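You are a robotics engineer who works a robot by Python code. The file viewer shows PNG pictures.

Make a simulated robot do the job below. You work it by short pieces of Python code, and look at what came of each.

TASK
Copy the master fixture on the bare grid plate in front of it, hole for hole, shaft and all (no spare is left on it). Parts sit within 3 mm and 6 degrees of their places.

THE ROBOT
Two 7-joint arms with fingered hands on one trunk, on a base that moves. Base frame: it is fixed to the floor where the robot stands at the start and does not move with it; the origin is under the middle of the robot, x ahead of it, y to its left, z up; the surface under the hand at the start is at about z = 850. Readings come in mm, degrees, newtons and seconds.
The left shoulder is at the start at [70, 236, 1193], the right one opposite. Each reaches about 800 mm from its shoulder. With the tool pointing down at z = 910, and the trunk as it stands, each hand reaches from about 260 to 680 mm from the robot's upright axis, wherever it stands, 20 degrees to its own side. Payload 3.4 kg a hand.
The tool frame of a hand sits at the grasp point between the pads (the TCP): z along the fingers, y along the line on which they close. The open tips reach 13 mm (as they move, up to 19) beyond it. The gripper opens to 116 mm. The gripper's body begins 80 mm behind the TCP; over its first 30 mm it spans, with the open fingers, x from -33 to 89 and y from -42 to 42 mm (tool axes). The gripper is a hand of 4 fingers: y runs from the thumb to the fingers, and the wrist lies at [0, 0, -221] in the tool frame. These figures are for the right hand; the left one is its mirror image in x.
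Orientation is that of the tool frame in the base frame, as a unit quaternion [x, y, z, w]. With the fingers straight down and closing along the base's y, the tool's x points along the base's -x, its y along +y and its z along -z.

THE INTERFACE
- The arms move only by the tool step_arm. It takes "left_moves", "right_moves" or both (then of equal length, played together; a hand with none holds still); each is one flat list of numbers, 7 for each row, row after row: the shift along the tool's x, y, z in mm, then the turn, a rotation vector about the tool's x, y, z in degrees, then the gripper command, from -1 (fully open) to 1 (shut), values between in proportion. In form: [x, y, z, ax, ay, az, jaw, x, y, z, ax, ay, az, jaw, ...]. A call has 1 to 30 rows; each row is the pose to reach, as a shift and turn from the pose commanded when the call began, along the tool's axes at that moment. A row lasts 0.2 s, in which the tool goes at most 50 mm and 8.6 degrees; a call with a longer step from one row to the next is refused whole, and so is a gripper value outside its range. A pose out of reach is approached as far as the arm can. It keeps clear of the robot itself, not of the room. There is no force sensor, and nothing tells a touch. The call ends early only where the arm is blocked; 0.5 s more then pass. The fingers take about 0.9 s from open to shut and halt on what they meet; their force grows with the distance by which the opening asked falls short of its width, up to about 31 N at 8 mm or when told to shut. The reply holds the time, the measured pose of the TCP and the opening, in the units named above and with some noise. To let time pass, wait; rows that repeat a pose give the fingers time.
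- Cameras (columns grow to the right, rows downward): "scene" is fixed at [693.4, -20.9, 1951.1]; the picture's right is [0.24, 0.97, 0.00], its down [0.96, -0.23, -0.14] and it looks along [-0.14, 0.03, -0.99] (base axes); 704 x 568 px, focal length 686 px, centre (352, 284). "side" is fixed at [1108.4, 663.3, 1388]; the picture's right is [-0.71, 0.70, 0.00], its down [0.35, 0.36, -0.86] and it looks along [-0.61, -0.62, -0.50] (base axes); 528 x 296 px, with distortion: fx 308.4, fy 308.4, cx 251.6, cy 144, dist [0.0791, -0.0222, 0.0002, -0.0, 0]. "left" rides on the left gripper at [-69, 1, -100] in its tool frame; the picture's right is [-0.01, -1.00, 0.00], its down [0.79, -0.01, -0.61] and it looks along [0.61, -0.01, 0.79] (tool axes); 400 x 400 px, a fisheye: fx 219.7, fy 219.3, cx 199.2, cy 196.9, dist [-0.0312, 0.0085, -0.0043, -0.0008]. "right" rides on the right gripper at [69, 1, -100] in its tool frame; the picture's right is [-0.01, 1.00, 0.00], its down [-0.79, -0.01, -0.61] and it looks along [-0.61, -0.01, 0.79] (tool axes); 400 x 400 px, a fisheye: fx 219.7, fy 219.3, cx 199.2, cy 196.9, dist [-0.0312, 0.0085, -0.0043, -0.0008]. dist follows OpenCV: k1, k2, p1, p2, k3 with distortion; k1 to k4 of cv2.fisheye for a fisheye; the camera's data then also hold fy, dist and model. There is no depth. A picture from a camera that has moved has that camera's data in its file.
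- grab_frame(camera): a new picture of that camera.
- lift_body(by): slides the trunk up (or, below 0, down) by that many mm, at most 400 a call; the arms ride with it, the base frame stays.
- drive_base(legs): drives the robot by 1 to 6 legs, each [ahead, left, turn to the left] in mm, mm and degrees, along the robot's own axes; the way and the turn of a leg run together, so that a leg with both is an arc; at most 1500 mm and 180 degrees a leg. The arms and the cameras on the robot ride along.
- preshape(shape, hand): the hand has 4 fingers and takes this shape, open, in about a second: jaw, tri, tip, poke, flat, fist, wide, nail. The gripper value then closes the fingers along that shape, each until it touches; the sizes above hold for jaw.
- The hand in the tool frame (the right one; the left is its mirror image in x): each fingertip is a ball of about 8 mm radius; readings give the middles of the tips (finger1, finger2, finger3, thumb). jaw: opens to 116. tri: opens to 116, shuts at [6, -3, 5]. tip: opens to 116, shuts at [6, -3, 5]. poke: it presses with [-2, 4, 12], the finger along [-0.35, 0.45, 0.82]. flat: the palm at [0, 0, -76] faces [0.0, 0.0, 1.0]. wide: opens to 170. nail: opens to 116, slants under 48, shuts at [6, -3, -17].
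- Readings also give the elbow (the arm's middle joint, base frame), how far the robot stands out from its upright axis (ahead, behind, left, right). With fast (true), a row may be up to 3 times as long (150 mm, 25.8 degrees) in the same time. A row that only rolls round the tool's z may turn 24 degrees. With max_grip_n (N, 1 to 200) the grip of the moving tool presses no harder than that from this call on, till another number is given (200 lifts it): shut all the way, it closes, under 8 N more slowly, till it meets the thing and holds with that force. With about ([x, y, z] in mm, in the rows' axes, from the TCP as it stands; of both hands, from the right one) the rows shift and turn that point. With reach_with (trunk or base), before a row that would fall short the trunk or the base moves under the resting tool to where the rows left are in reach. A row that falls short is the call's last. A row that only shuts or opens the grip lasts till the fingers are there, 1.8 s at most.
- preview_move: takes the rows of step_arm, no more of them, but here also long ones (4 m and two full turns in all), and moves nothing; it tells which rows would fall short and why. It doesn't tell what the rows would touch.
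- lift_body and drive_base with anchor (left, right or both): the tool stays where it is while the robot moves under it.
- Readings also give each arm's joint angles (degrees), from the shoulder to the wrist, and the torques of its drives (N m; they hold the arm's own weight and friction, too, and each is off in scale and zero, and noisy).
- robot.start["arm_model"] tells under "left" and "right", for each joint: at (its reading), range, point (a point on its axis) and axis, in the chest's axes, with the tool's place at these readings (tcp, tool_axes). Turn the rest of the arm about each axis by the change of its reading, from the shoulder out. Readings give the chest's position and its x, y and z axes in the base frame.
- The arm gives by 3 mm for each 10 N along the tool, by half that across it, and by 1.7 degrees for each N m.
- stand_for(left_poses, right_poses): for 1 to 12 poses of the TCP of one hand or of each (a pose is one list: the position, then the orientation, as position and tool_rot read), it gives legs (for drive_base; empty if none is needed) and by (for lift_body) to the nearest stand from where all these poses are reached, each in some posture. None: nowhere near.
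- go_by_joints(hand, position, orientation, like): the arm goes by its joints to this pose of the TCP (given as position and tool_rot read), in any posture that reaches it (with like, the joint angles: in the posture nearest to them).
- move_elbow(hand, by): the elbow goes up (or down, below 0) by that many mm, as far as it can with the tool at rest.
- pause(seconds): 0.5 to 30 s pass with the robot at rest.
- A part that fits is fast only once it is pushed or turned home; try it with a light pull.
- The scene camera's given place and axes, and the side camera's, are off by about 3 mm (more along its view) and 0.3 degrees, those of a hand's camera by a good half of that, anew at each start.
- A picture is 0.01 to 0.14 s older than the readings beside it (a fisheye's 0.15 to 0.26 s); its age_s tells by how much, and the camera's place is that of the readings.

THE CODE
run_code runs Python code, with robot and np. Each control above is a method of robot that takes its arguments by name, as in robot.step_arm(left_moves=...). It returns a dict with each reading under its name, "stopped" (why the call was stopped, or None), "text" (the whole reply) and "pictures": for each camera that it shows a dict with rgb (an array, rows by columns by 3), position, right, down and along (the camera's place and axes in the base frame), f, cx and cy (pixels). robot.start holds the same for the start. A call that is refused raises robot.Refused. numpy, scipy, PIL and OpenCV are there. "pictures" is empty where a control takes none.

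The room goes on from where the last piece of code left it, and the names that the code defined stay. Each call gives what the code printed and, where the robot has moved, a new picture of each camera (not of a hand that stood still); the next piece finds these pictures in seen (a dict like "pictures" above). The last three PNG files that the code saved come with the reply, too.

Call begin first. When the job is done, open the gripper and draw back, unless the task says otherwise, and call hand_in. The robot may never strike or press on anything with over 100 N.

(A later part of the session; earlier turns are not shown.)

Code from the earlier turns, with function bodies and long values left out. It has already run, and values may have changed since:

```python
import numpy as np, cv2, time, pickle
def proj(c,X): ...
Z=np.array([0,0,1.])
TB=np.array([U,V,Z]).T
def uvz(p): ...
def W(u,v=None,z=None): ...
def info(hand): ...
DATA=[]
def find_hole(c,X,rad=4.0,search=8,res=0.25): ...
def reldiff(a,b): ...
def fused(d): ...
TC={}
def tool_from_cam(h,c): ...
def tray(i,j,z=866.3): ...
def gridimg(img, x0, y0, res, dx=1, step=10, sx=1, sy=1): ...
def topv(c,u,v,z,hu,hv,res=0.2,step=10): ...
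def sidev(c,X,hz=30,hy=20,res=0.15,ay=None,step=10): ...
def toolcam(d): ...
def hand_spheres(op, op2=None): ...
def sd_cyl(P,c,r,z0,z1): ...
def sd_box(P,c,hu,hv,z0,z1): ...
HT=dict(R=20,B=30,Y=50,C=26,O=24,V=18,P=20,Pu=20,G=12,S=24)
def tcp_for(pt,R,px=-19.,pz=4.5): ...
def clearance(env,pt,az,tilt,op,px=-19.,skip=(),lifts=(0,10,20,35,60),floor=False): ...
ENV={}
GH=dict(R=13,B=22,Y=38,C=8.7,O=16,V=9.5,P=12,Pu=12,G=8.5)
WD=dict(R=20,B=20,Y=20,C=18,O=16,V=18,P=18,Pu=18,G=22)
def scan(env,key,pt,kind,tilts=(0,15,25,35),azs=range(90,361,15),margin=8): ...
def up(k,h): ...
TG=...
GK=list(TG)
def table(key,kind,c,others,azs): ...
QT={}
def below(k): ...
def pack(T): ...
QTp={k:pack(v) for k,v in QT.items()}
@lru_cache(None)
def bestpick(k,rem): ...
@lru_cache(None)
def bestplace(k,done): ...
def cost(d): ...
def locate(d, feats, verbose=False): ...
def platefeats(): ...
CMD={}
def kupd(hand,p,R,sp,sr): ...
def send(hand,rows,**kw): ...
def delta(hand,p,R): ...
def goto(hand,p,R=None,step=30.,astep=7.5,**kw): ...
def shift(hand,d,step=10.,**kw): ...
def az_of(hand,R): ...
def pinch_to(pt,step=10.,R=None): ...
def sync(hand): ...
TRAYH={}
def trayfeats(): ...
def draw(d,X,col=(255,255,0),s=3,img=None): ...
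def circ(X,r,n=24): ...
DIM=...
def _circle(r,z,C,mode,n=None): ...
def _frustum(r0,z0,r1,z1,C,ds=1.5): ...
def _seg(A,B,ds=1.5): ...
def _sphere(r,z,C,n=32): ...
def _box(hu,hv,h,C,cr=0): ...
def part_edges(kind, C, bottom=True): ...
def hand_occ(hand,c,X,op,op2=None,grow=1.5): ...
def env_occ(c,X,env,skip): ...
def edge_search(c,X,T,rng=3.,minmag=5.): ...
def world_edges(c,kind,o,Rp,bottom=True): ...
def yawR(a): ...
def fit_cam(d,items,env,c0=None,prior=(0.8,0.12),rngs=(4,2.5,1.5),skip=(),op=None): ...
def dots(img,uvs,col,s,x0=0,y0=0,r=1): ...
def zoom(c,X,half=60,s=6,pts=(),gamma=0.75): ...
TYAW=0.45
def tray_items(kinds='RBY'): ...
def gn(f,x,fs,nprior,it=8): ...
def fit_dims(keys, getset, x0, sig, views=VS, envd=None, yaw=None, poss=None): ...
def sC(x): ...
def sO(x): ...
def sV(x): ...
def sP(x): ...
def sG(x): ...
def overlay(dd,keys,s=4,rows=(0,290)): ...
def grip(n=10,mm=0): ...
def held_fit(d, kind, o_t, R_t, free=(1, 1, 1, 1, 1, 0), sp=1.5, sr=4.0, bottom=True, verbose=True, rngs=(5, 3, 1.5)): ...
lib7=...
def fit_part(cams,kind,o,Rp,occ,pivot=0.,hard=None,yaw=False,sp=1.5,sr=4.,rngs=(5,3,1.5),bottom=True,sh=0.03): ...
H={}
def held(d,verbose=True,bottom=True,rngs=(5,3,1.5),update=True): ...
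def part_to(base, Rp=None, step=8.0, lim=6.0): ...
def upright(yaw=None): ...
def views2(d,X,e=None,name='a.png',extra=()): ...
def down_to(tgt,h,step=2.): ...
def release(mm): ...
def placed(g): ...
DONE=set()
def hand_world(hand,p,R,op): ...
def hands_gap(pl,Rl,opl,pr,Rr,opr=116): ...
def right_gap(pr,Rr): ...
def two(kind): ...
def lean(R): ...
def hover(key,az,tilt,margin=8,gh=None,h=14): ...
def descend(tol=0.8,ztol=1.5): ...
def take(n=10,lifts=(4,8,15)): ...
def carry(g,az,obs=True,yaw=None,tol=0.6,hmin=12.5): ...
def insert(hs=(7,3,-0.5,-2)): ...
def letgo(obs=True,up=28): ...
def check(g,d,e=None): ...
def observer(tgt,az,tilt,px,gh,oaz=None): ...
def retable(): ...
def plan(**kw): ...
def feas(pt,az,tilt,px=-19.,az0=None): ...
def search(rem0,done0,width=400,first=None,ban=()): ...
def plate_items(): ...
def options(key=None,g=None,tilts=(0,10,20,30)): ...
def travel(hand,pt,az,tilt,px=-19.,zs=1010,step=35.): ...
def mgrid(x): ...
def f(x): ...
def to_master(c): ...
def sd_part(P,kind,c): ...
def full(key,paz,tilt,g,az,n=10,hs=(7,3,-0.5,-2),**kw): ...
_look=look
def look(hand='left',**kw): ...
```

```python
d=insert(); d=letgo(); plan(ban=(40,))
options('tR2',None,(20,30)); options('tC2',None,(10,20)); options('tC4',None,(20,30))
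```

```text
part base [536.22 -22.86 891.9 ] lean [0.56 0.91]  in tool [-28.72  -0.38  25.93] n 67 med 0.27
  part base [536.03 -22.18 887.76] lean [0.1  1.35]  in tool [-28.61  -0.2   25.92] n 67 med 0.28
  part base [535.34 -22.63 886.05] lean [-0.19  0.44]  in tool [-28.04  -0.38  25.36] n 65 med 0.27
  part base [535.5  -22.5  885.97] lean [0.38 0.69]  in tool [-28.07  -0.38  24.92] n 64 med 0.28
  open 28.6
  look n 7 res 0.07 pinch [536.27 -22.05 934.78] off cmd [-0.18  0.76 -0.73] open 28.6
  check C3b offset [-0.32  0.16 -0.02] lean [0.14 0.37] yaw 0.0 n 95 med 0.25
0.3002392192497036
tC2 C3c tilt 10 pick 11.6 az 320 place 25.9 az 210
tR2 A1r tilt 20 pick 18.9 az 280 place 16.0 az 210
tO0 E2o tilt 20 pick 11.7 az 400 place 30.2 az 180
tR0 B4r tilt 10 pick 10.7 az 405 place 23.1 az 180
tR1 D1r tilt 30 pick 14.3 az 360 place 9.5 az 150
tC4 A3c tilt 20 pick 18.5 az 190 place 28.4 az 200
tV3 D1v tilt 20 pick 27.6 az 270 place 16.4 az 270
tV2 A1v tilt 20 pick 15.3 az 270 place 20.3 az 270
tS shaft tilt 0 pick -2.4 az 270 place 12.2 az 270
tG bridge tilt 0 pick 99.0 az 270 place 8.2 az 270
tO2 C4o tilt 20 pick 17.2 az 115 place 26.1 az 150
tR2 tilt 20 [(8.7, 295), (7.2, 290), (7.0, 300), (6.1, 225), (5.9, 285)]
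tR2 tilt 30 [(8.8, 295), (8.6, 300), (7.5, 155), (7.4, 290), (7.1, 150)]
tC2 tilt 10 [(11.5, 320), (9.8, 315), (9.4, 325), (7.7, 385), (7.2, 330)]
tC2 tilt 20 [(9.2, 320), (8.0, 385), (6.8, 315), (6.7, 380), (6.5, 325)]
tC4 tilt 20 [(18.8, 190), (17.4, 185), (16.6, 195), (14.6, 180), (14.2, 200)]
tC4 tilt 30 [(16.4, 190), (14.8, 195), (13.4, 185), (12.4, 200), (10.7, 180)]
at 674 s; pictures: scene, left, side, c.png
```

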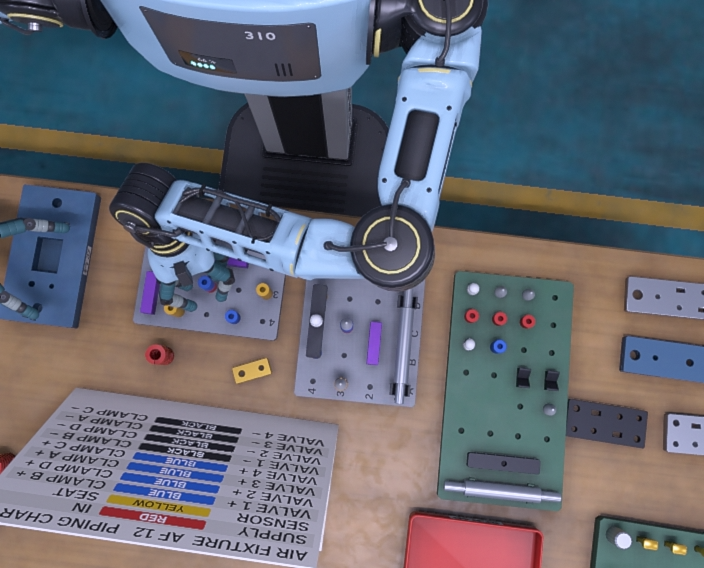

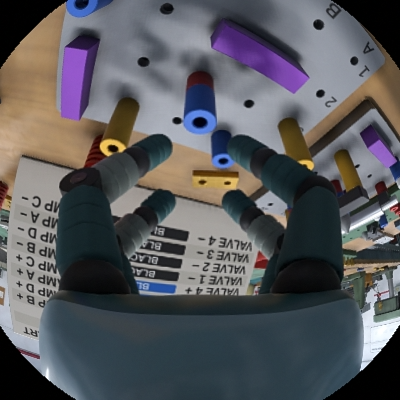

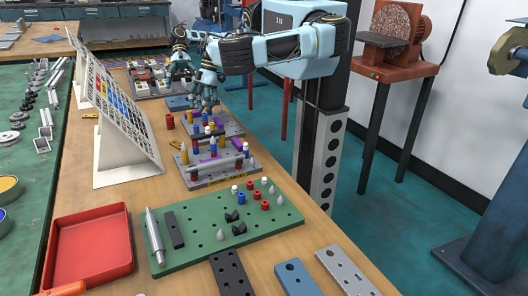

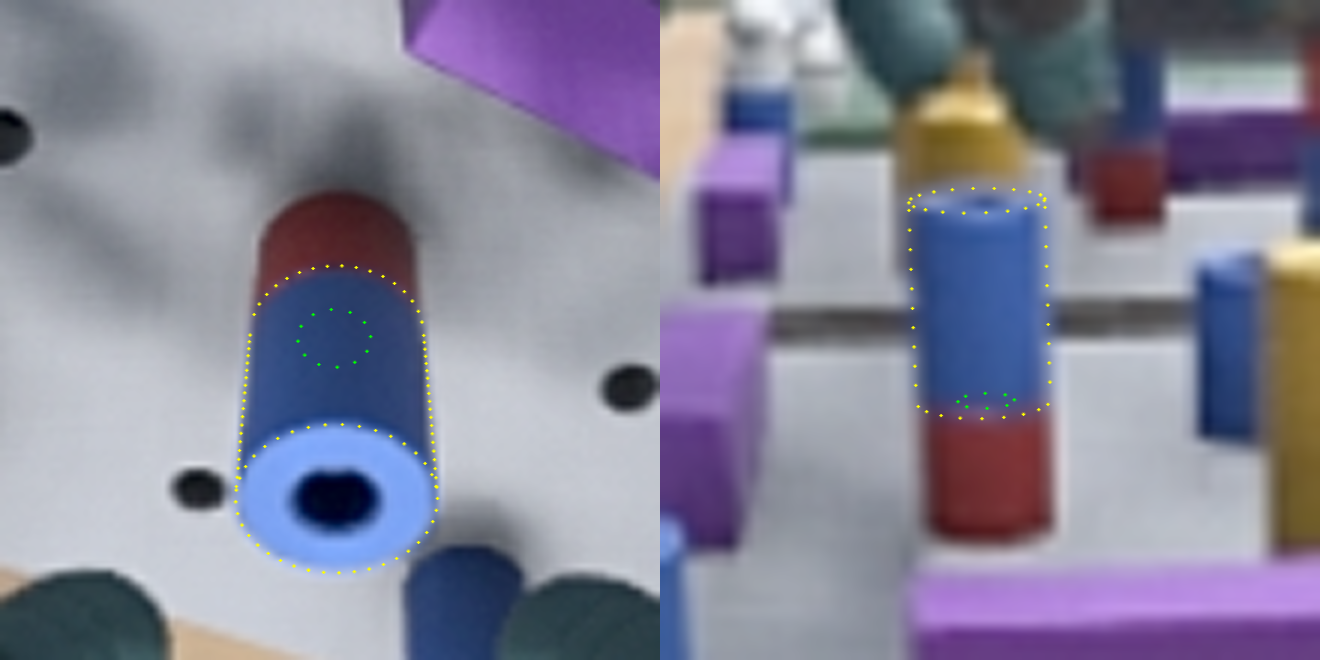

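```python
TG['C3c'][2].append('bridge')
for k in GK:
    if k in DONE: continue
    kind,c,_=TG[k]; azs=[270,90] if kind in('V','P','G','S') else range(90,311,10)
    QT[k]=table(k,kind,c,{q:TG[q][:2] for q in GK},azs)
    for v in QT[k].values():
        for q in below(k):
            if np.hypot(*(TG[q][1]-c)[:2])<5: v[0][GK.index(q)]=99
    QTp[k]=pack(QT[k])
bestplace.cache_clear()
plan(ban=(40,))
TG['C3c'][2].remove('bridge')
options(None,'D1r',(20,25))
```

```text
0.28751585599472285
tR2 D1r tilt 20 pick 9.0 az 295 place 16.6 az 290
tO0 E2o tilt 20 pick 11.7 az 400 place 30.2 az 180
tR0 A1r tilt 10 pick 10.7 az 405 place 30.6 az 310
tR1 B4r tilt 20 pick 10.6 az 360 place 21.3 az 180
tC4 A3c tilt 20 pick 18.5 az 190 place 32.1 az 280
tV3 D1v tilt 20 pick 27.6 az 270 place 16.4 az 270
tV2 A1v tilt 20 pick 15.3 az 270 place 20.3 az 270
tS shaft tilt 0 pick -2.4 az 270 place 12.2 az 270
tG bridge tilt 0 pick 99.0 az 270 place 12.8 az 270
tC2 C3c tilt 30 pick 28.4 az 275 place 8.3 az 180
tO2 C4o tilt 20 pick 17.2 az 115 place 26.1 az 150
D1r tilt 20 {60: -6, 80: 5, 100: 2, 120: -7, 140: 1, 160: 4, 180: 1, 200: 1, 220: 8, 240: 4, 260: 1, 280: 10, 300: 14}
D1r tilt 25 {60: -3, 80: 7, 100: 4, 120: -4, 140: 2, 160: 5, 180: 1, 200: 0, 220: 9, 240: 3, 260: 3, 280: 12, 300: 15}
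at 674 s; pictures: none, as the robot has not moved
```

```python
print(feas(up('D1',13),292,20))
d=full('tR2',295,20,'D1r',292)
```

```text
True
hover tR2 clearance (np.float64(8.655877351252135), 'tC2') gp [538.55 482.15 879.3 ]
  look n 737 res 0.25 pinch [538.03 479.81 931.51] off cmd [-0.12 -0.99 -0.4 ] open 28.1
  look n 716 res 0.29 pinch [538.5  483.17 906.18] off cmd [ 0.01  1.03 -0.1 ] open 28.1
  look n 710 res 0.29 pinch [537.49 481.98 897.31] off cmd [-1.   -0.15  0.03] open 28.1
  look n 655 res 0.33 pinch [538.83 483.79 882.06] off cmd [ 0.25  1.67 -0.3 ] open 28.1
  look n 642 res 0.32 pinch [538.93 481.96 879.29] off cmd [ 0.35 -0.16 -0.06] open 28.1
  part base [538.37 482.32 866.07] lean [ 1.53 -0.36]  in tool [-22.95  -0.35  17.13] n 81 med 0.29
  grip open 11.0 [[-19.3, 14.7, 4.0], [18.9, 6.9, 4.2], [19.5, -4.5, 4.1], [-18.9, -15.8, 4.0]]
  look n 588 res 0.30 pinch [538.95 482.01 879.2 ] off cmd [ 0.28 -0.06 -0.15] open 11.0
  part base [538.23 482.37 866.41] lean [ 0.91 -0.99]  in tool [-22.74  -0.5   16.75] n 51 med 0.15
  look n 634 res 0.31 pinch [539.66 483.07 891.5 ] off cmd [0.99 0.98 0.17] open 11.0
  part base [538.91 483.42 878.56] lean [ 0.72 -1.09]  in tool [-22.79  -0.52  16.89] n 50 med 0.14
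  look n 637 res 0.27 pinch [538.08 482.09 906.18] off cmd [-0.6   0.01 -0.18] open 11.0
  part base [537.28 482.7  893.33] lean [ 0.99 -2.22]  in tool [-22.5   -0.48  16.89] n 51 med 0.19
carry D1r clearance (np.float64(17.3605873959355), 'pBC2') tgt [445.3  -66.49 866.  ]
  gap between hands 52
  look n 7 res 0.05 pinch [447.41 -68.42 920.22] off cmd [ 0.53 -1.42  0.08] open 10.6
  part base [446.68 -67.77 907.19] lean [ 0.93 -2.03]  in tool [-22.69  -0.43  17.03] n 52 med 0.14
  look n 6 res 0.05 pinch [445.05 -65.95 900.77] off cmd [-0.87  0.69 -0.3 ] open 10.6
  part base [444.54 -65.67 887.77] lean [-0.18 -0.46]  in tool [-22.57  -0.42  17.01] n 52 med 0.17
  look n 427 res 0.20 pinch [445.8  -66.6  888.92] off cmd [-0.05  0.13 -2.55] open 10.6
  part base [445.29 -66.51 875.79] lean [-0.03  0.47]  in tool [-22.82  -0.53  17.07] n 52 med 0.18
  tip error [ 0.   -0.1   0.79]
  part base [445.2  -66.78 874.89] lean [-0.53  0.33]  in tool [-22.41  -0.47  15.96] n 51 med 0.12
  part base [445.51 -66.97 874.92] lean [0.07 1.55]  in tool [-22.14  -0.63  14.67] n 52 med 0.24
Traceback (most recent call last):
  File "code59", line 3, in <module>
    d=full('tR2',295,20,'D1r',292)
  File "code53", line 6, in full
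    d=insert(hs); return letgo()
RuntimeError: not going in
at 714 s; pictures: scene, left, side, a.png, b.png, c.png
```

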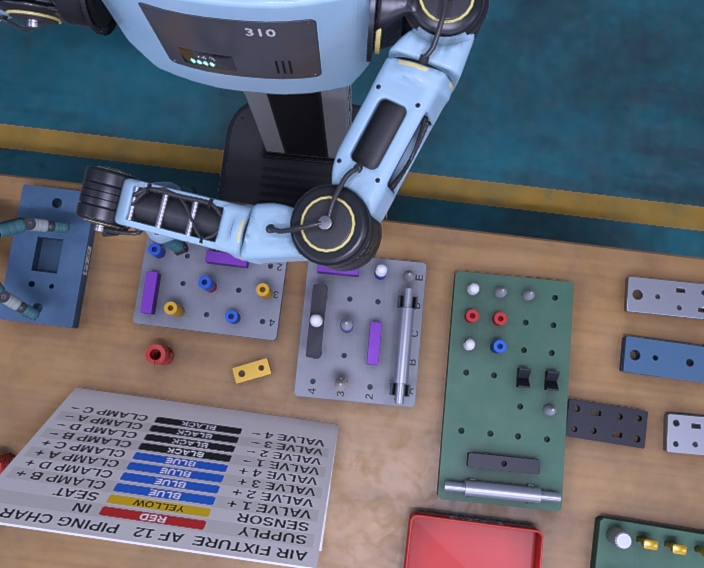

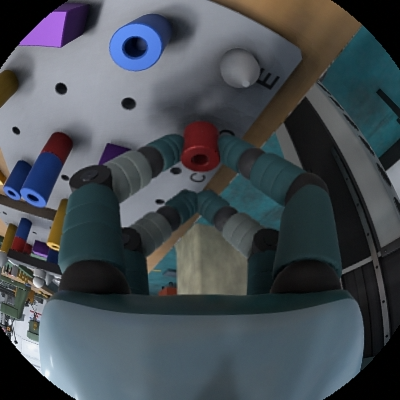

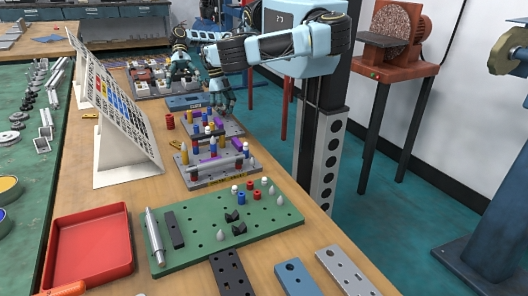

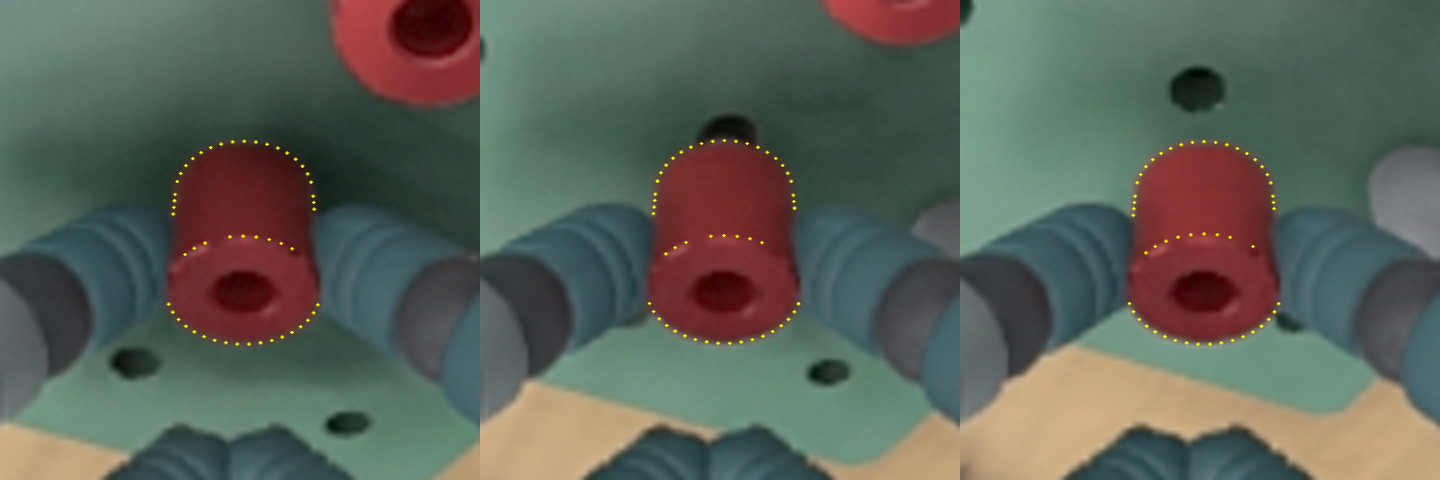

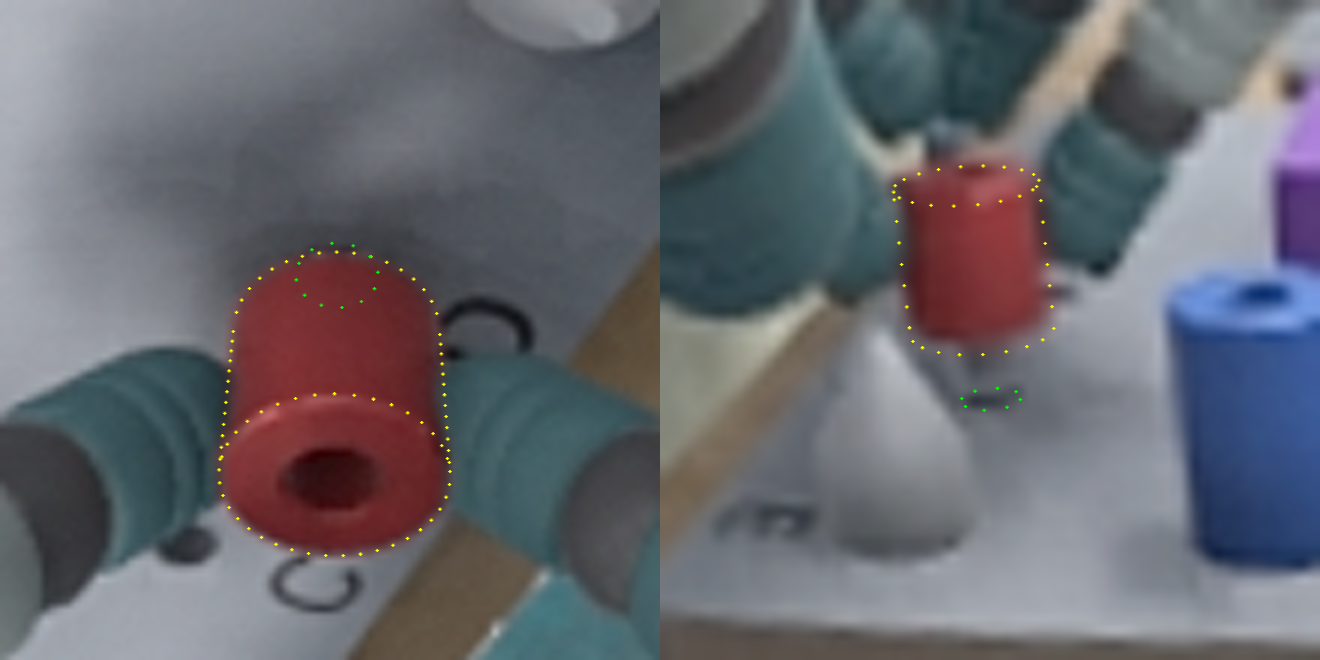

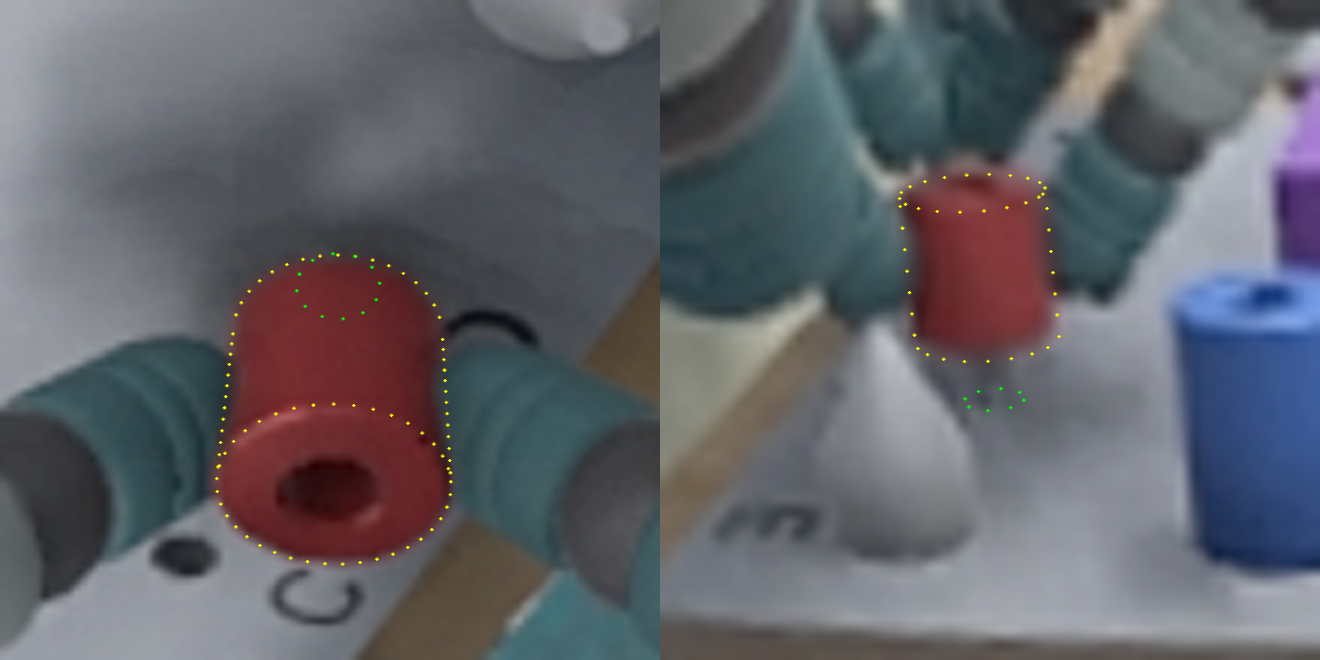

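```python
shift('left',(0,0,11),step=3); d=look(); held(d)
LK=[x for x in DATA if x.get('part') is not None and x['hand']=='left']
def freefit(dd,kind):
    o1,R1,_=dd['part']; c=dd['cp']
    o2,R2,inf=fit_part([c],kind,o1,R1,[lambda X:hand_occ('left',c,X,16,0,grow=0.5)],pivot=13,hard=None,sp=3,rngs=(3,2,1.5))
    los=(o1+R1[:,2]*13-c['position']); los/=np.linalg.norm(los)
    return ((o2+R2[:,2]*13)-(o1+R1[:,2]*13))@los
for dd in LK:
    o=uvz(dd['part'][0])
    if 'tip' in dd and ((abs(o[0]-536)<2 and abs(o[1]+22.8)<2 and o[2]<890 and dd['pinch'][2]-o[2]<15) or (abs(o[0]-445)<3 and abs(o[1]+66.5)<3) or (abs(o[0]-538.4)<2 and o[1]>480)):
        print(o,'free-fit shift along sight %.2f'%freefit(dd,'R'),'n',dd['n'],dd['m'])
# tray residuals per item in the last pre-grip picture
dd=[x for x in LK if abs(uvz(x['part'][0])[1]-482.32)<0.02 and abs(uvz(x['part'][0])[0]-538.37)<0.02][0]
for k,kind,o,Rp in tray_items('RBYCOVPG'):
    c=dd['cp']; uv=proj(c,o)[0]
    if not(10<uv[0]<390 and 10<uv[1]<200): continue
    if kind=='h':
        h=find_hole(c,o,rad=4.3,search=2)
        if h: print(k,uvz(h['X']-o)[:2],'r %.2f'%h['r'])
    else:
        o1,R1,inf=fit_part([c],kind,o,Rp,[lambda X:hand_occ('left',c,X,28)],hard=Z,sr=0.05,rngs=(3,2,1.5)); print(k,uvz(o1-o)[:2],inf['n'],'%.2f'%inf['med'])
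```

```text
look n 439 res 0.21 pinch [445.64 -66.01 891.34] off cmd [-0.22  0.5  -1.77] open 10.8
  part base [445.37 -67.05 879.1 ] lean [-1.96  5.04]  in tool [-23.61  -0.72  15.86] n 52 med 0.34
[538.06 526.36 866.23] free-fit shift along sight 1.76 n 553 [ 0.33 -0.04  0.54  0.04 -0.05  0.14]
[538.77 526.63 866.06] free-fit shift along sight 1.38 n 494 [ 0.26 -0.05  0.73  0.16 -0.03  0.09]
[539.11 525.8  877.58] free-fit shift along sight 0.35 n 532 [-0.31 -0.42  0.31  0.15 -0.16  0.03]
[538.52 525.84 892.7 ] free-fit shift along sight 1.25 n 553 [-0.32  0.22  0.42  0.11 -0.14  0.01]
[536.28 -22.52 888.82] free-fit shift along sight 1.79 n 7 [-0.44 -0.54  0.61 -0.03 -0.24 -0.19]
[535.91 -21.06 879.68] free-fit shift along sight 1.76 n 7 [ 0.41 -0.4  -0.27 -0.04 -0.11 -0.06]
[535.72 -22.1  879.47] free-fit shift along sight 1.75 n 6 [-0.27 -0.5  -0.38 -0.07 -0.11 -0.01]
[536.79 -22.15 877.98] free-fit shift along sight 1.84 n 6 [ 0.53 -0.64  0.92 -0.04 -0.11  0.01]
[536.53 -23.18 878.37] free-fit shift along sight 1.65 n 6 [ 0.03 -0.3   0.86 -0.03 -0.13 -0.01]
[535.68 -23.44 872.68] free-fit shift along sight 1.29 n 6 [ 0.6  -0.53 -0.27 -0.03 -0.1  -0.04]
[536.05 -23.46 869.42] free-fit shift along sight 1.70 n 6 [-0.02 -0.81  0.48 -0.07 -0.11 -0.02]
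[535.63 -22.84 866.85] free-fit shift along sight 2.25 n 7 [-0.31 -1.05 -0.08 -0.05 -0.19 -0.06]
[535.66 -22.83 866.12] free-fit shift along sight 2.33 n 7 [ 0.35 -1.05  0.17 -0.03 -0.07 -0.01]
[538.37 482.32 866.07] free-fit shift along sight 1.61 n 642 [-1.51 -0.26  0.44  0.07 -0.16  0.04]
[538.23 482.37 866.41] free-fit shift along sight 0.40 n 588 [-1.55 -0.28  0.5   0.1  -0.15  0.03]
[538.91 483.42 878.56] free-fit shift along sight 0.16 n 634 [-0.42 -0.79 -0.12  0.07 -0.12  0.07]
[537.28 482.7  893.33] free-fit shift along sight 1.11 n 637 [ 0.32 -0.91 -0.01  0.18 -0.18  0.04]
[446.68 -67.77 907.19] free-fit shift along sight 0.61 n 7 [ 0.66 -0.21 -0.31  0.01 -0.24  0.19]
[444.54 -65.67 887.77] free-fit shift along sight 0.79 n 6 [0.97 0.09 0.42 0.07 0.06 0.02]
[445.29 -66.51 875.79] free-fit shift along sight 0.41 n 427 [ 0.1  -1.21  0.52 -0.1  -0.21 -0.01]
[445.2  -66.78 874.89] free-fit shift along sight 0.77 n 409 [-0.17 -0.96  0.99 -0.16 -0.27 -0.03]
[445.51 -66.97 874.92] free-fit shift along sight 1.03 n 404 [ 0.56 -1.01  0.26 -0.18 -0.24 -0.01]
[445.37 -67.05 879.1 ] free-fit shift along sight 0.76 n 439 [-0.36 -0.58  0.08 -0.07 -0.2  -0.01]
tO0 [-0.58 -0.15] 45 0.24
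tC1 [-0.53  0.19] 51 0.13
tC2 [0. 0.] 0 9.00
tR1 [-0.05 -0.06] 81 0.30
tB1 [-0.13 -0.14] 88 0.18
tV2 [0.07 0.21] 140 0.20
tV3 [-0.03  0.13] 114 0.16
tC4 [0.27 0.11] 24 0.07
htR3 [ 0.35 -0.22] r 4.61
htY1 [-0.16 -0.07] r 4.69
htB2 [ 0.16 -0.2 ] r 4.59
at 717 s; pictures: scene, left, side
```

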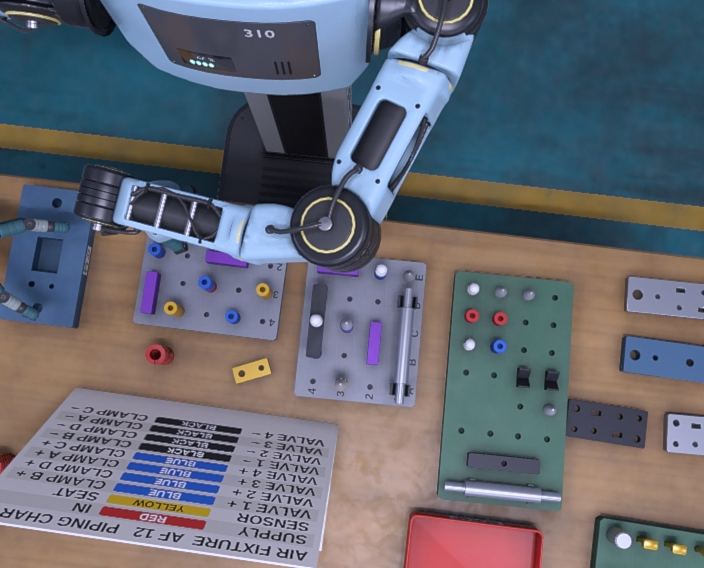

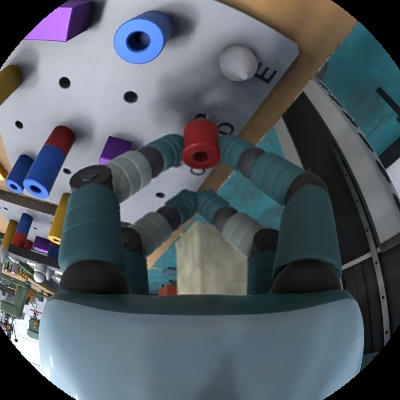

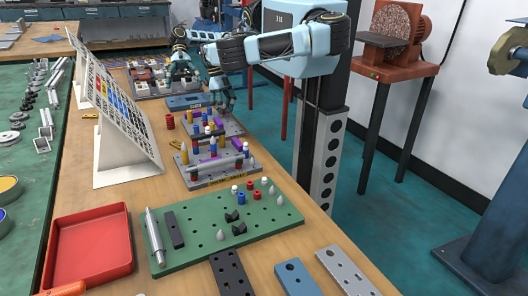

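```python
def nudge_depth(mm):
    los=H['o']+H['R'][:,2]*H['gh']-TC['left']['position']; los/=np.linalg.norm(los); H['o']=H['o']+mm*los
def realign(yaw=None,tol=0.55,hmin=13,obs=True):
    tgt=H['tgt']; part_to(tgt+[0,0,hmin+4],upright(yaw)); d=look(); o1,R1=held(d)
    for i in range(6):
        need=lean(R1)>1.3 or (yaw is not None and abs(np.degrees(np.arctan2(*uvz(R1[:,0])[1::-1]))-yaw)>0.35)
        if i and not need: part_to(tgt+[0,0,hmin+2.5])
        part_to(tgt+[0,0,hmin],upright(yaw) if need else None); d=look(); o1,R1=held(d)
        if np.linalg.norm((d['tip']-tgt)[:2])<tol and lean(R1)<2: break
    e=look('right'); views2(d,tgt,e,'b.png'); print('  tip error',d['tip']-tgt); return d
lib7=lib7.replace("elif kind=='h': E=[_circle(4.15,0,C,'all',20)]","elif kind=='h': E=[_circle(4.15,0,C,'all',20)]\n    elif kind=='ht': E=[_circle(4.6,0,C,'all',20)]")
i0=lib7.index('def part_edges'); i1=lib7.index('def hand_occ'); exec(lib7[i0:i1])
def tray_items(kinds='RBY'): return [(k,v[0],W(v[1]),yawR(TYAW)) for k,v in ENV.items() if k[0]=='t' and v[0] in kinds]+[(k,'ht',X,TB) for k,X in TRAYH.items()]
nudge_depth(-1.1)
d=realign(); info('left'); print(freefit(d,'R'))
```

```text
look n 6 res 0.08 pinch [445.04 -66.87 894.8 ] off cmd [-0.61 -1.07  0.26] open 10.8
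  part base [444.75 -67.51 883.22] lean [-0.67 -0.37]  in tool [-24.05  -0.52  14.93] n 54 med 0.41
  look n 438 res 0.21 pinch [445.15 -66.29 890.01] off cmd [-0.37 -0.41 -0.57] open 10.8
  part base [444.78 -66.93 878.5 ] lean [-0.39 -0.41]  in tool [-24.    -0.62  14.88] n 54 med 0.48
  look n 432 res 0.21 pinch [445.54 -65.19 889.5 ] off cmd [-0.09  0.67 -1.01] open 10.2
  part base [445.04 -65.51 877.77] lean [-0.11 -1.87]  in tool [-23.78  -0.62  15.21] n 53 med 0.42
  look n 431 res 0.21 pinch [445.32 -66.28 890.38] off cmd [-0.54 -0.53 -0.31] open 10.2
  part base [444.64 -67.4  878.61] lean [0.08 1.6 ]  in tool [-24.11  -0.98  15.14] n 53 med 0.42
  look n 440 res 0.22 pinch [445.7  -65.64 890.74] off cmd [-0.29  0.02 -0.02] open 10.2
  part base [445.14 -66.29 878.93] lean [-0.39 -0.56]  in tool [-24.05  -0.87  15.17] n 53 med 0.39
  tip error [-0.1   0.28  3.93]
left uvz [439.6 -52.3 903.4] open 10.2 joints [80.9, -18.0, -103.0, 78.1, 94.6, -98.8, 119.7] elbow [ 480.  169. 1172.]
2.471808254122508
at 725 s; pictures: scene, left, side, b.png
```

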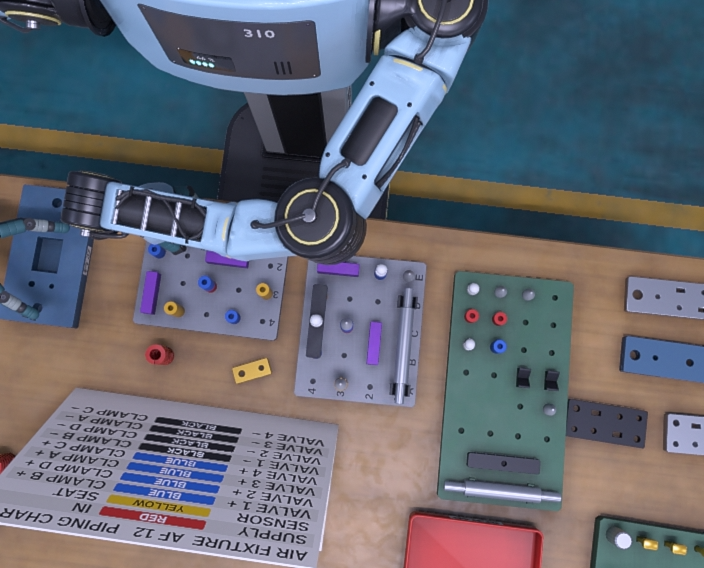

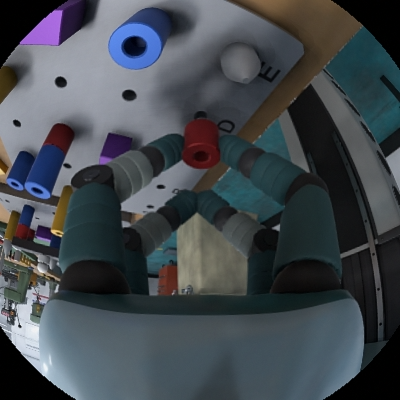

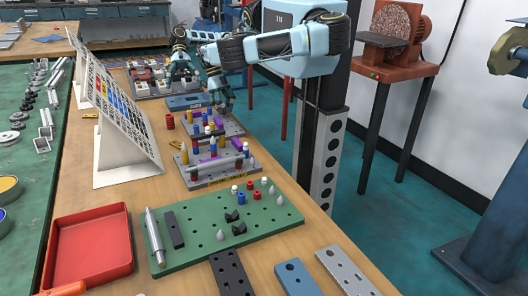

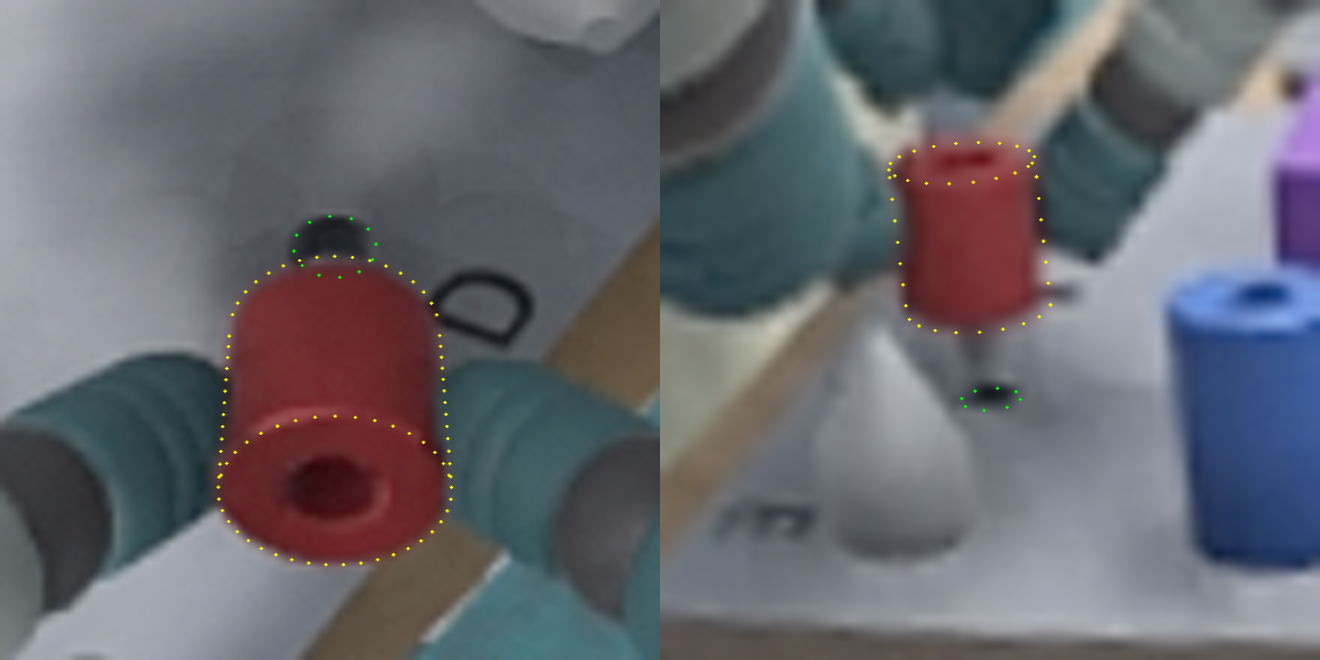

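```python
_pe=part_edges
def part_edges(kind,C,bottom=True):
    if kind in('R','B','Y') and C[2]>HT[kind]+20:
        h=HT[kind]; r=DIM['r']; E=[_circle(r,h,C,'far' if kind!='B' else 'all'),_frustum(r,0,r,h,C),_circle(4.25,h-0.3,C,'all',24)]
        if bottom: E.append(_circle(r,0,C,'near'))
        return np.vstack([e[0] for e in E]),np.vstack([e[1] for e in E])
    return _pe(kind,C,bottom)
for x in DATA[-6:]:
    if x['hand']=='left': held(x,update=False); print('     free %.2f'%freefit(x,'R'))
print('C3r for comparison')
Hs=dict(H)
for x in LK:
    o=uvz(x['part'][0])
    if 'tip' in x and abs(o[0]-536)<2 and abs(o[1]+22.8)<2 and o[2]<880 and x['pinch'][2]-o[2]<15:
        H['o']=x['R'].T@(x['part'][0]-x['p']); H['R']=x['R'].T@x['part'][1]; held(x,update=False); print('     free %.2f'%freefit(x,'R'))
H.update(Hs)
```

```text
part base [444.49 -67.17 883.04] lean [ 0.96 -1.48]  in tool [-23.74  -0.63  15.27] n 67 med 0.38
     free 2.93
  part base [444.61 -66.63 878.29] lean [ 1.05 -1.28]  in tool [-23.77  -0.67  15.2 ] n 67 med 0.41
     free 2.56
  part base [444.57 -65.43 877.58] lean [ 3.45 -1.46]  in tool [-23.63  -1.03  15.48] n 66 med 0.46
     free 2.28
  part base [444.33 -67.06 878.4 ] lean [2.06 0.4 ]  in tool [-23.78  -1.14  15.5 ] n 67 med 0.38
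     free 2.26
  part base [444.81 -65.89 878.74] lean [ 1.61 -2.06]  in tool [-23.67  -1.03  15.55] n 67 med 0.32
     free 2.14
C3r for comparison
  part base [535.82 -21.   879.68] lean [ 1.44 -0.34]  in tool [-24.24   1.01  16.02] n 67 med 0.33
     free 2.11
  part base [535.59 -22.02 879.5 ] lean [ 1.39 -0.43]  in tool [-24.24   1.01  16.03] n 67 med 0.32
     free 2.21
  part base [536.7  -22.07 878.  ] lean [ 1.49 -0.47]  in tool [-24.26   0.99  16.03] n 67 med 0.34
     free 2.19
  part base [536.39 -23.07 878.4 ] lean [ 1.39 -0.7 ]  in tool [-24.26   1.    16.05] n 67 med 0.27
     free 2.14
  part base [535.47 -23.3  872.74] lean [ 0.79 -0.47]  in tool [-24.1    0.83  16.07] n 67 med 0.26
     free 1.40
  part base [535.91 -23.29 869.43] lean [ 2.63 -0.83]  in tool [-24.5    0.95  15.95] n 67 med 0.28
     free 1.98
  part base [535.83 -22.75 866.79] lean [ 0.56 -0.03]  in tool [-23.8    0.79  15.6 ] n 67 med 0.37
     free 2.23
  part base [535.81 -22.61 866.15] lean [ 0.35 -0.3 ]  in tool [-23.62   0.56  15.27] n 65 med 0.37
     free 2.51
at 725 s; pictures: none, as the robot has not moved
```

```python
d=realign(); d=insert((6.5,3,-0.5,-1.5)); d=letgo()
```

```text
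look n 520 res 0.23 pinch [446.18 -66.03 895.04] off cmd [ 0.26 -0.32  0.26] open 10.2
  part base [445.11 -66.34 883.05] lean [ 2.32 -1.81]  in tool [-23.6   -1.07  15.57] n 67 med 0.33
  look n 500 res 0.22 pinch [445.67 -65.86 890.76] off cmd [-0.19 -0.05 -0.24] open 10.2
  part base [445.06 -66.88 878.76] lean [0.4  1.64]  in tool [-23.89  -1.22  15.46] n 66 med 0.34
  look n 499 res 0.22 pinch [445.67 -65.57 890.2 ] off cmd [-0.12  0.21 -0.78] open 10.2
  part base [445.2  -65.93 878.26] lean [-0.2  -1.36]  in tool [-23.64  -1.03  15.48] n 67 med 0.42
  look n 499 res 0.22 pinch [446.29 -65.42 890.25] off cmd [ 0.43  0.39 -0.68] open 10.2
  part base [445.77 -66.22 878.26] lean [-0.62  0.42]  in tool [-23.79  -1.15  15.48] n 67 med 0.30
  look n 499 res 0.22 pinch [446.12 -65.75 891.28] off cmd [ 0.23 -0.11  0.31] open 10.2
  part base [445.7  -66.39 879.3 ] lean [-0.96 -0.18]  in tool [-23.7  -1.   15.5] n 66 med 0.32
  look n 503 res 0.23 pinch [445.95 -66.05 891.24] off cmd [ 0.18 -0.25  0.28] open 10.2
  part base [445.51 -66.76 879.26] lean [-0.78  0.17]  in tool [-23.75  -1.05  15.48] n 66 med 0.36
  tip error [ 0.33 -0.3   4.26]
  part base [444.99 -67.06 872.89] lean [-0.06 -0.12]  in tool [-23.63  -1.11  15.54] n 67 med 0.27
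  part base [445.03 -66.25 869.02] lean [-1.61  2.81]  in tool [-24.31  -1.03  15.26] n 68 med 0.44
  part base [445.55 -66.18 866.05] lean [-1.56  0.85]  in tool [-23.89  -0.78  15.37] n 67 med 0.46
  part base [445.5  -66.1  865.84] lean [-0.62 -0.09]  in tool [-23.44  -0.74  15.09] n 66 med 0.47
  open 30.1
  look n 6 res 0.05 pinch [445.89 -65.97 906.11] off cmd [ 0.08 -0.22  1.61] open 30.1
  check D1r offset [-0.78  0.21 -0.02] lean [ 1.4 -0.1] yaw 0.0 n 86 med 0.28
at 746 s; pictures: scene, left, side, b.png, c.png
```

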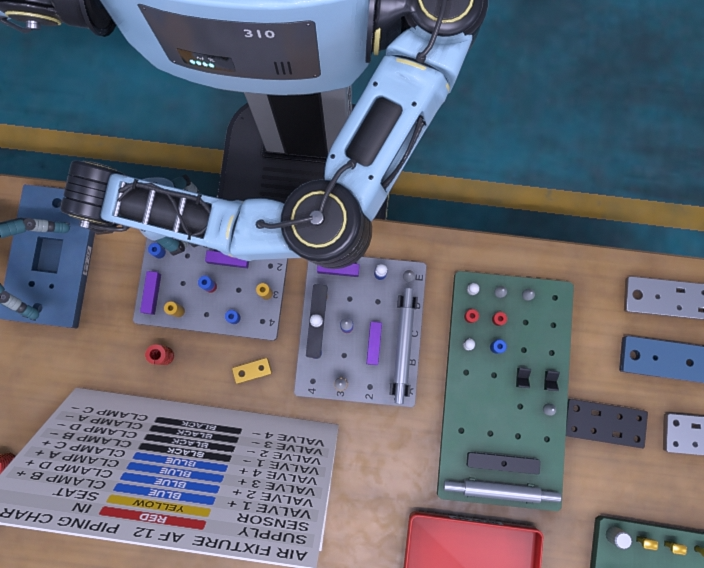

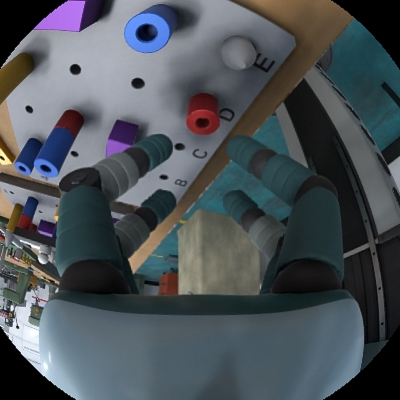

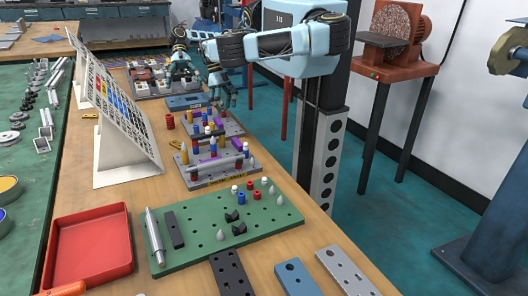

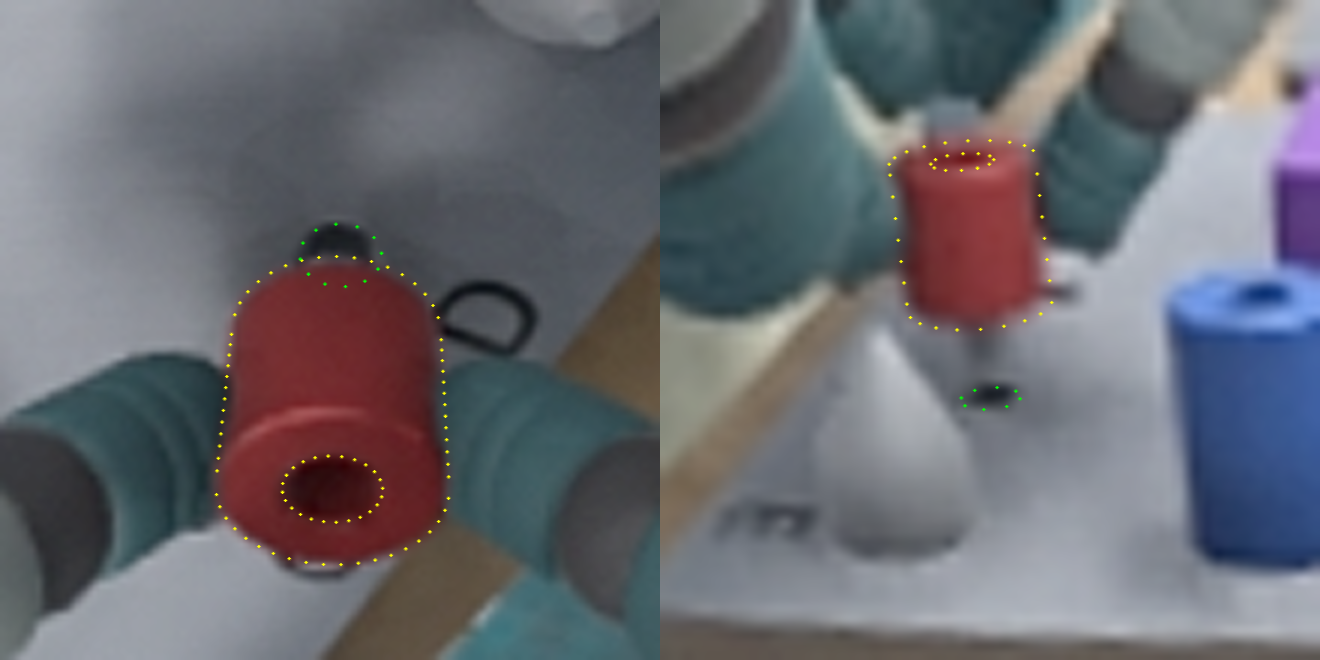

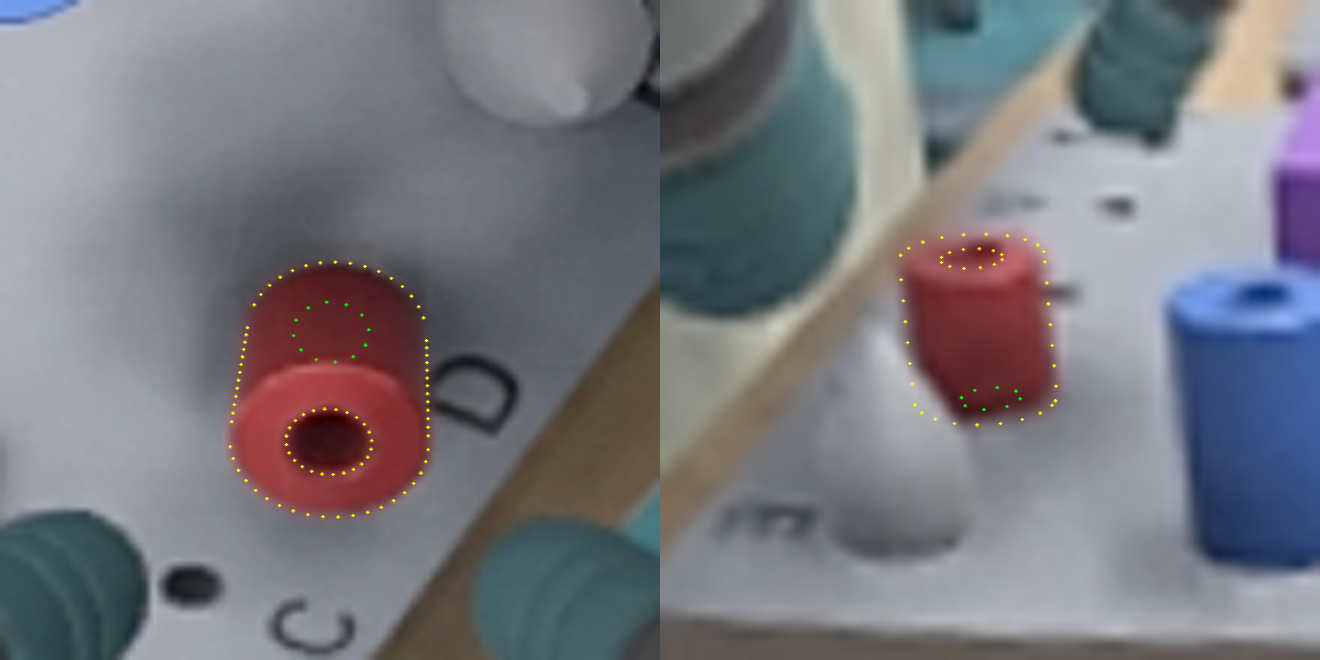

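```python
def insert(hs=(3,-0.5,-1.8),probe=7.0):
    tgt=H['tgt']; o_ref=H['o'].copy()
    for h in (probe,)+tuple(hs):
        Rh=CMD['left']['R']; goto('left',W(tgt+[0,0,h])-Rh@o_ref,Rh,step=2.); d=look(free=False,verbose=False); o1,R1=held(d)
        hz=uvz(o1)[2]-tgt[2]
        if h==probe and hz>8.2:
            goto('left',W(tgt+[0,0,h-1.5])-Rh@o_ref,Rh,step=2.); d=look(free=False,verbose=False); o1,R1=held(d); hz=uvz(o1)[2]-tgt[2]
        if hz>(8.2 if h==probe else max(h,-0.8)+2.0) or lean(R1)>5: 
            views2(d,tgt,look('right'),'c.png'); shift('left',(0,0,14-h),step=3); raise RuntimeError('not going in, height %.2f; lifted again'%hz)
    return d
def full(key,paz,tilt,g,az,n=10,hs=(3,-0.5,-1.8),stop=False,**kw):
    d=hover(key,paz,tilt,**kw); d=descend(); d=take(n); d=carry(g,az)
    err=np.linalg.norm((d['tip']-H['tgt'])[:2])
    if H['kind'] in 'RBY': print('  free %.2f'%freefit(d,H['kind']))
    if stop: return d
    if err>1.0 or d['part'][2]['med']>0.55: raise RuntimeError('look first')
    d=insert(hs); return letgo()
GH['O']=11.7; WD['O']=17.5
options('tO0','E2o',(10,20,30)); options('tO2',None,(10,20,30)); options('tR0',None,(10,20,30)); options('tR1',None,(10,20,30))
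```

```text
tO0 tilt 10 [(12.1, 400), (10.9, 405), (9.9, 395), (8.9, 335), (7.9, 390)]
tO0 tilt 20 [(9.7, 400), (9.2, 335), (8.2, 405), (7.9, 340), (7.0, 395)]
tO0 tilt 30 [(8.4, 335), (8.2, 340), (8.0, 330), (7.9, 115), (7.2, 120)]
E2o tilt 10 {60: 17, 80: 15, 100: 15, 120: 17, 140: 18, 160: 18, 180: 20, 200: 18, 220: 18, 240: 17, 260: 15, 280: 15, 300: 17}
E2o tilt 20 {60: 17, 80: 15, 100: 15, 120: 17, 140: 21, 160: 24, 180: 26, 200: 24, 220: 21, 240: 17, 260: 15, 280: 15, 300: 17}
E2o tilt 30 {60: 17, 80: 15, 100: 15, 120: 17, 140: 21, 160: 27, 180: 32, 200: 27, 220: 21, 240: 17, 260: 15, 280: 15, 300: 17}
tO2 tilt 10 [(8.7, 135), (8.0, 130), (5.7, 125), (5.6, 140), (3.6, 120)]
tO2 tilt 20 [(5.4, 130), (4.7, 135), (3.3, 200), (3.2, 125), (1.6, 140)]
tO2 tilt 30 [(4.7, 200), (3.2, 195), (3.1, 345), (2.7, 340), (2.5, 130)]
tR0 tilt 10 [(5.0, 120), (4.3, 115), (1.7, 125), (-0.4, 350), (-1.0, 275)]
tR0 tilt 20 [(3.6, 125), (3.6, 120), (2.2, 115), (1.3, 130), (0.5, 350)]
tR0 tilt 30 [(4.2, 130), (4.0, 310), (4.0, 230), (3.6, 235), (3.5, 200)]
tR1 tilt 10 [(2.4, 305), (0.6, 250), (0.0, 245), (-0.4, 310), (-0.5, 300)]
tR1 tilt 20 [(1.8, 375), (1.2, 310), (0.8, 250), (0.7, 245), (0.2, 370)]
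tR1 tilt 30 [(3.0, 380), (2.9, 375), (1.2, 405), (0.9, 370), (0.9, 315)]
at 746 s; pictures: none, as the robot has not moved
```

```python
d=hover('tO0',337,22); d=descend(); d=take(10); print(d['r']['left_fingertips'])
```

```text
hover tO0 clearance (np.float64(8.85144104807201), 'tC1') gp [495.25 393.82 878.  ]
  look n 432 res 0.17 pinch [496.5  393.77 936.53] off cmd [0.24 0.21 0.31] open 23.6
  look n 395 res 0.19 pinch [492.8  395.51 910.49] off cmd [-2.47  1.66  0.17] open 23.6
  look n 352 res 0.20 pinch [494.02 394.46 901.38] off cmd [-1.26  0.62  0.06] open 23.6
  look n 286 res 0.26 pinch [493.82 393.98 880.06] off cmd [-1.45  0.21 -0.99] open 23.6
  look n 284 res 0.26 pinch [494.82 393.78 877.79] off cmd [-0.46 -0.01 -0.26] open 23.6
  part base [495.05 393.91 866.49] lean [ 0.78 -0.91]  in tool [-23.35   0.26  14.93] n 46 med 0.22
  grip open 7.9 [[-19.9, 13.7, 5.4], [18.9, 4.5, 4.3], [18.6, -5.9, 4.6], [-18.1, -13.8, 4.3]]
  look n 268 res 0.22 pinch [494.86 393.39 878.19] off cmd [-0.3  -0.38  0.2 ] open 7.9
  part base [495.34 393.88 866.48] lean [1.33 1.55]  in tool [-23.58   0.68  15.28] n 36 med 0.24
  look n 312 res 0.22 pinch [495.57 392.76 889.48] off cmd [ 0.43 -1.01 -0.5 ] open 7.2
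  part base [495.96 393.01 877.47] lean [1.87 2.96]  in tool [-23.71   0.43  15.55] n 35 med 0.19
  look n 358 res 0.18 pinch [495.65 392.36 903.9 ] off cmd [ 0.51 -1.4  -1.08] open 7.2
  part base [495.94 392.34 891.8 ] lean [1.09 1.27]  in tool [-23.75   0.15  15.63] n 33 med 0.19
[[-19.9, 13.7, 5.4], [18.9, 4.5, 4.3], [18.6, -5.9, 4.6], [-18.2, -12.8, 4.6]]
at 770 s; pictures: scene, left, side, a.png
```

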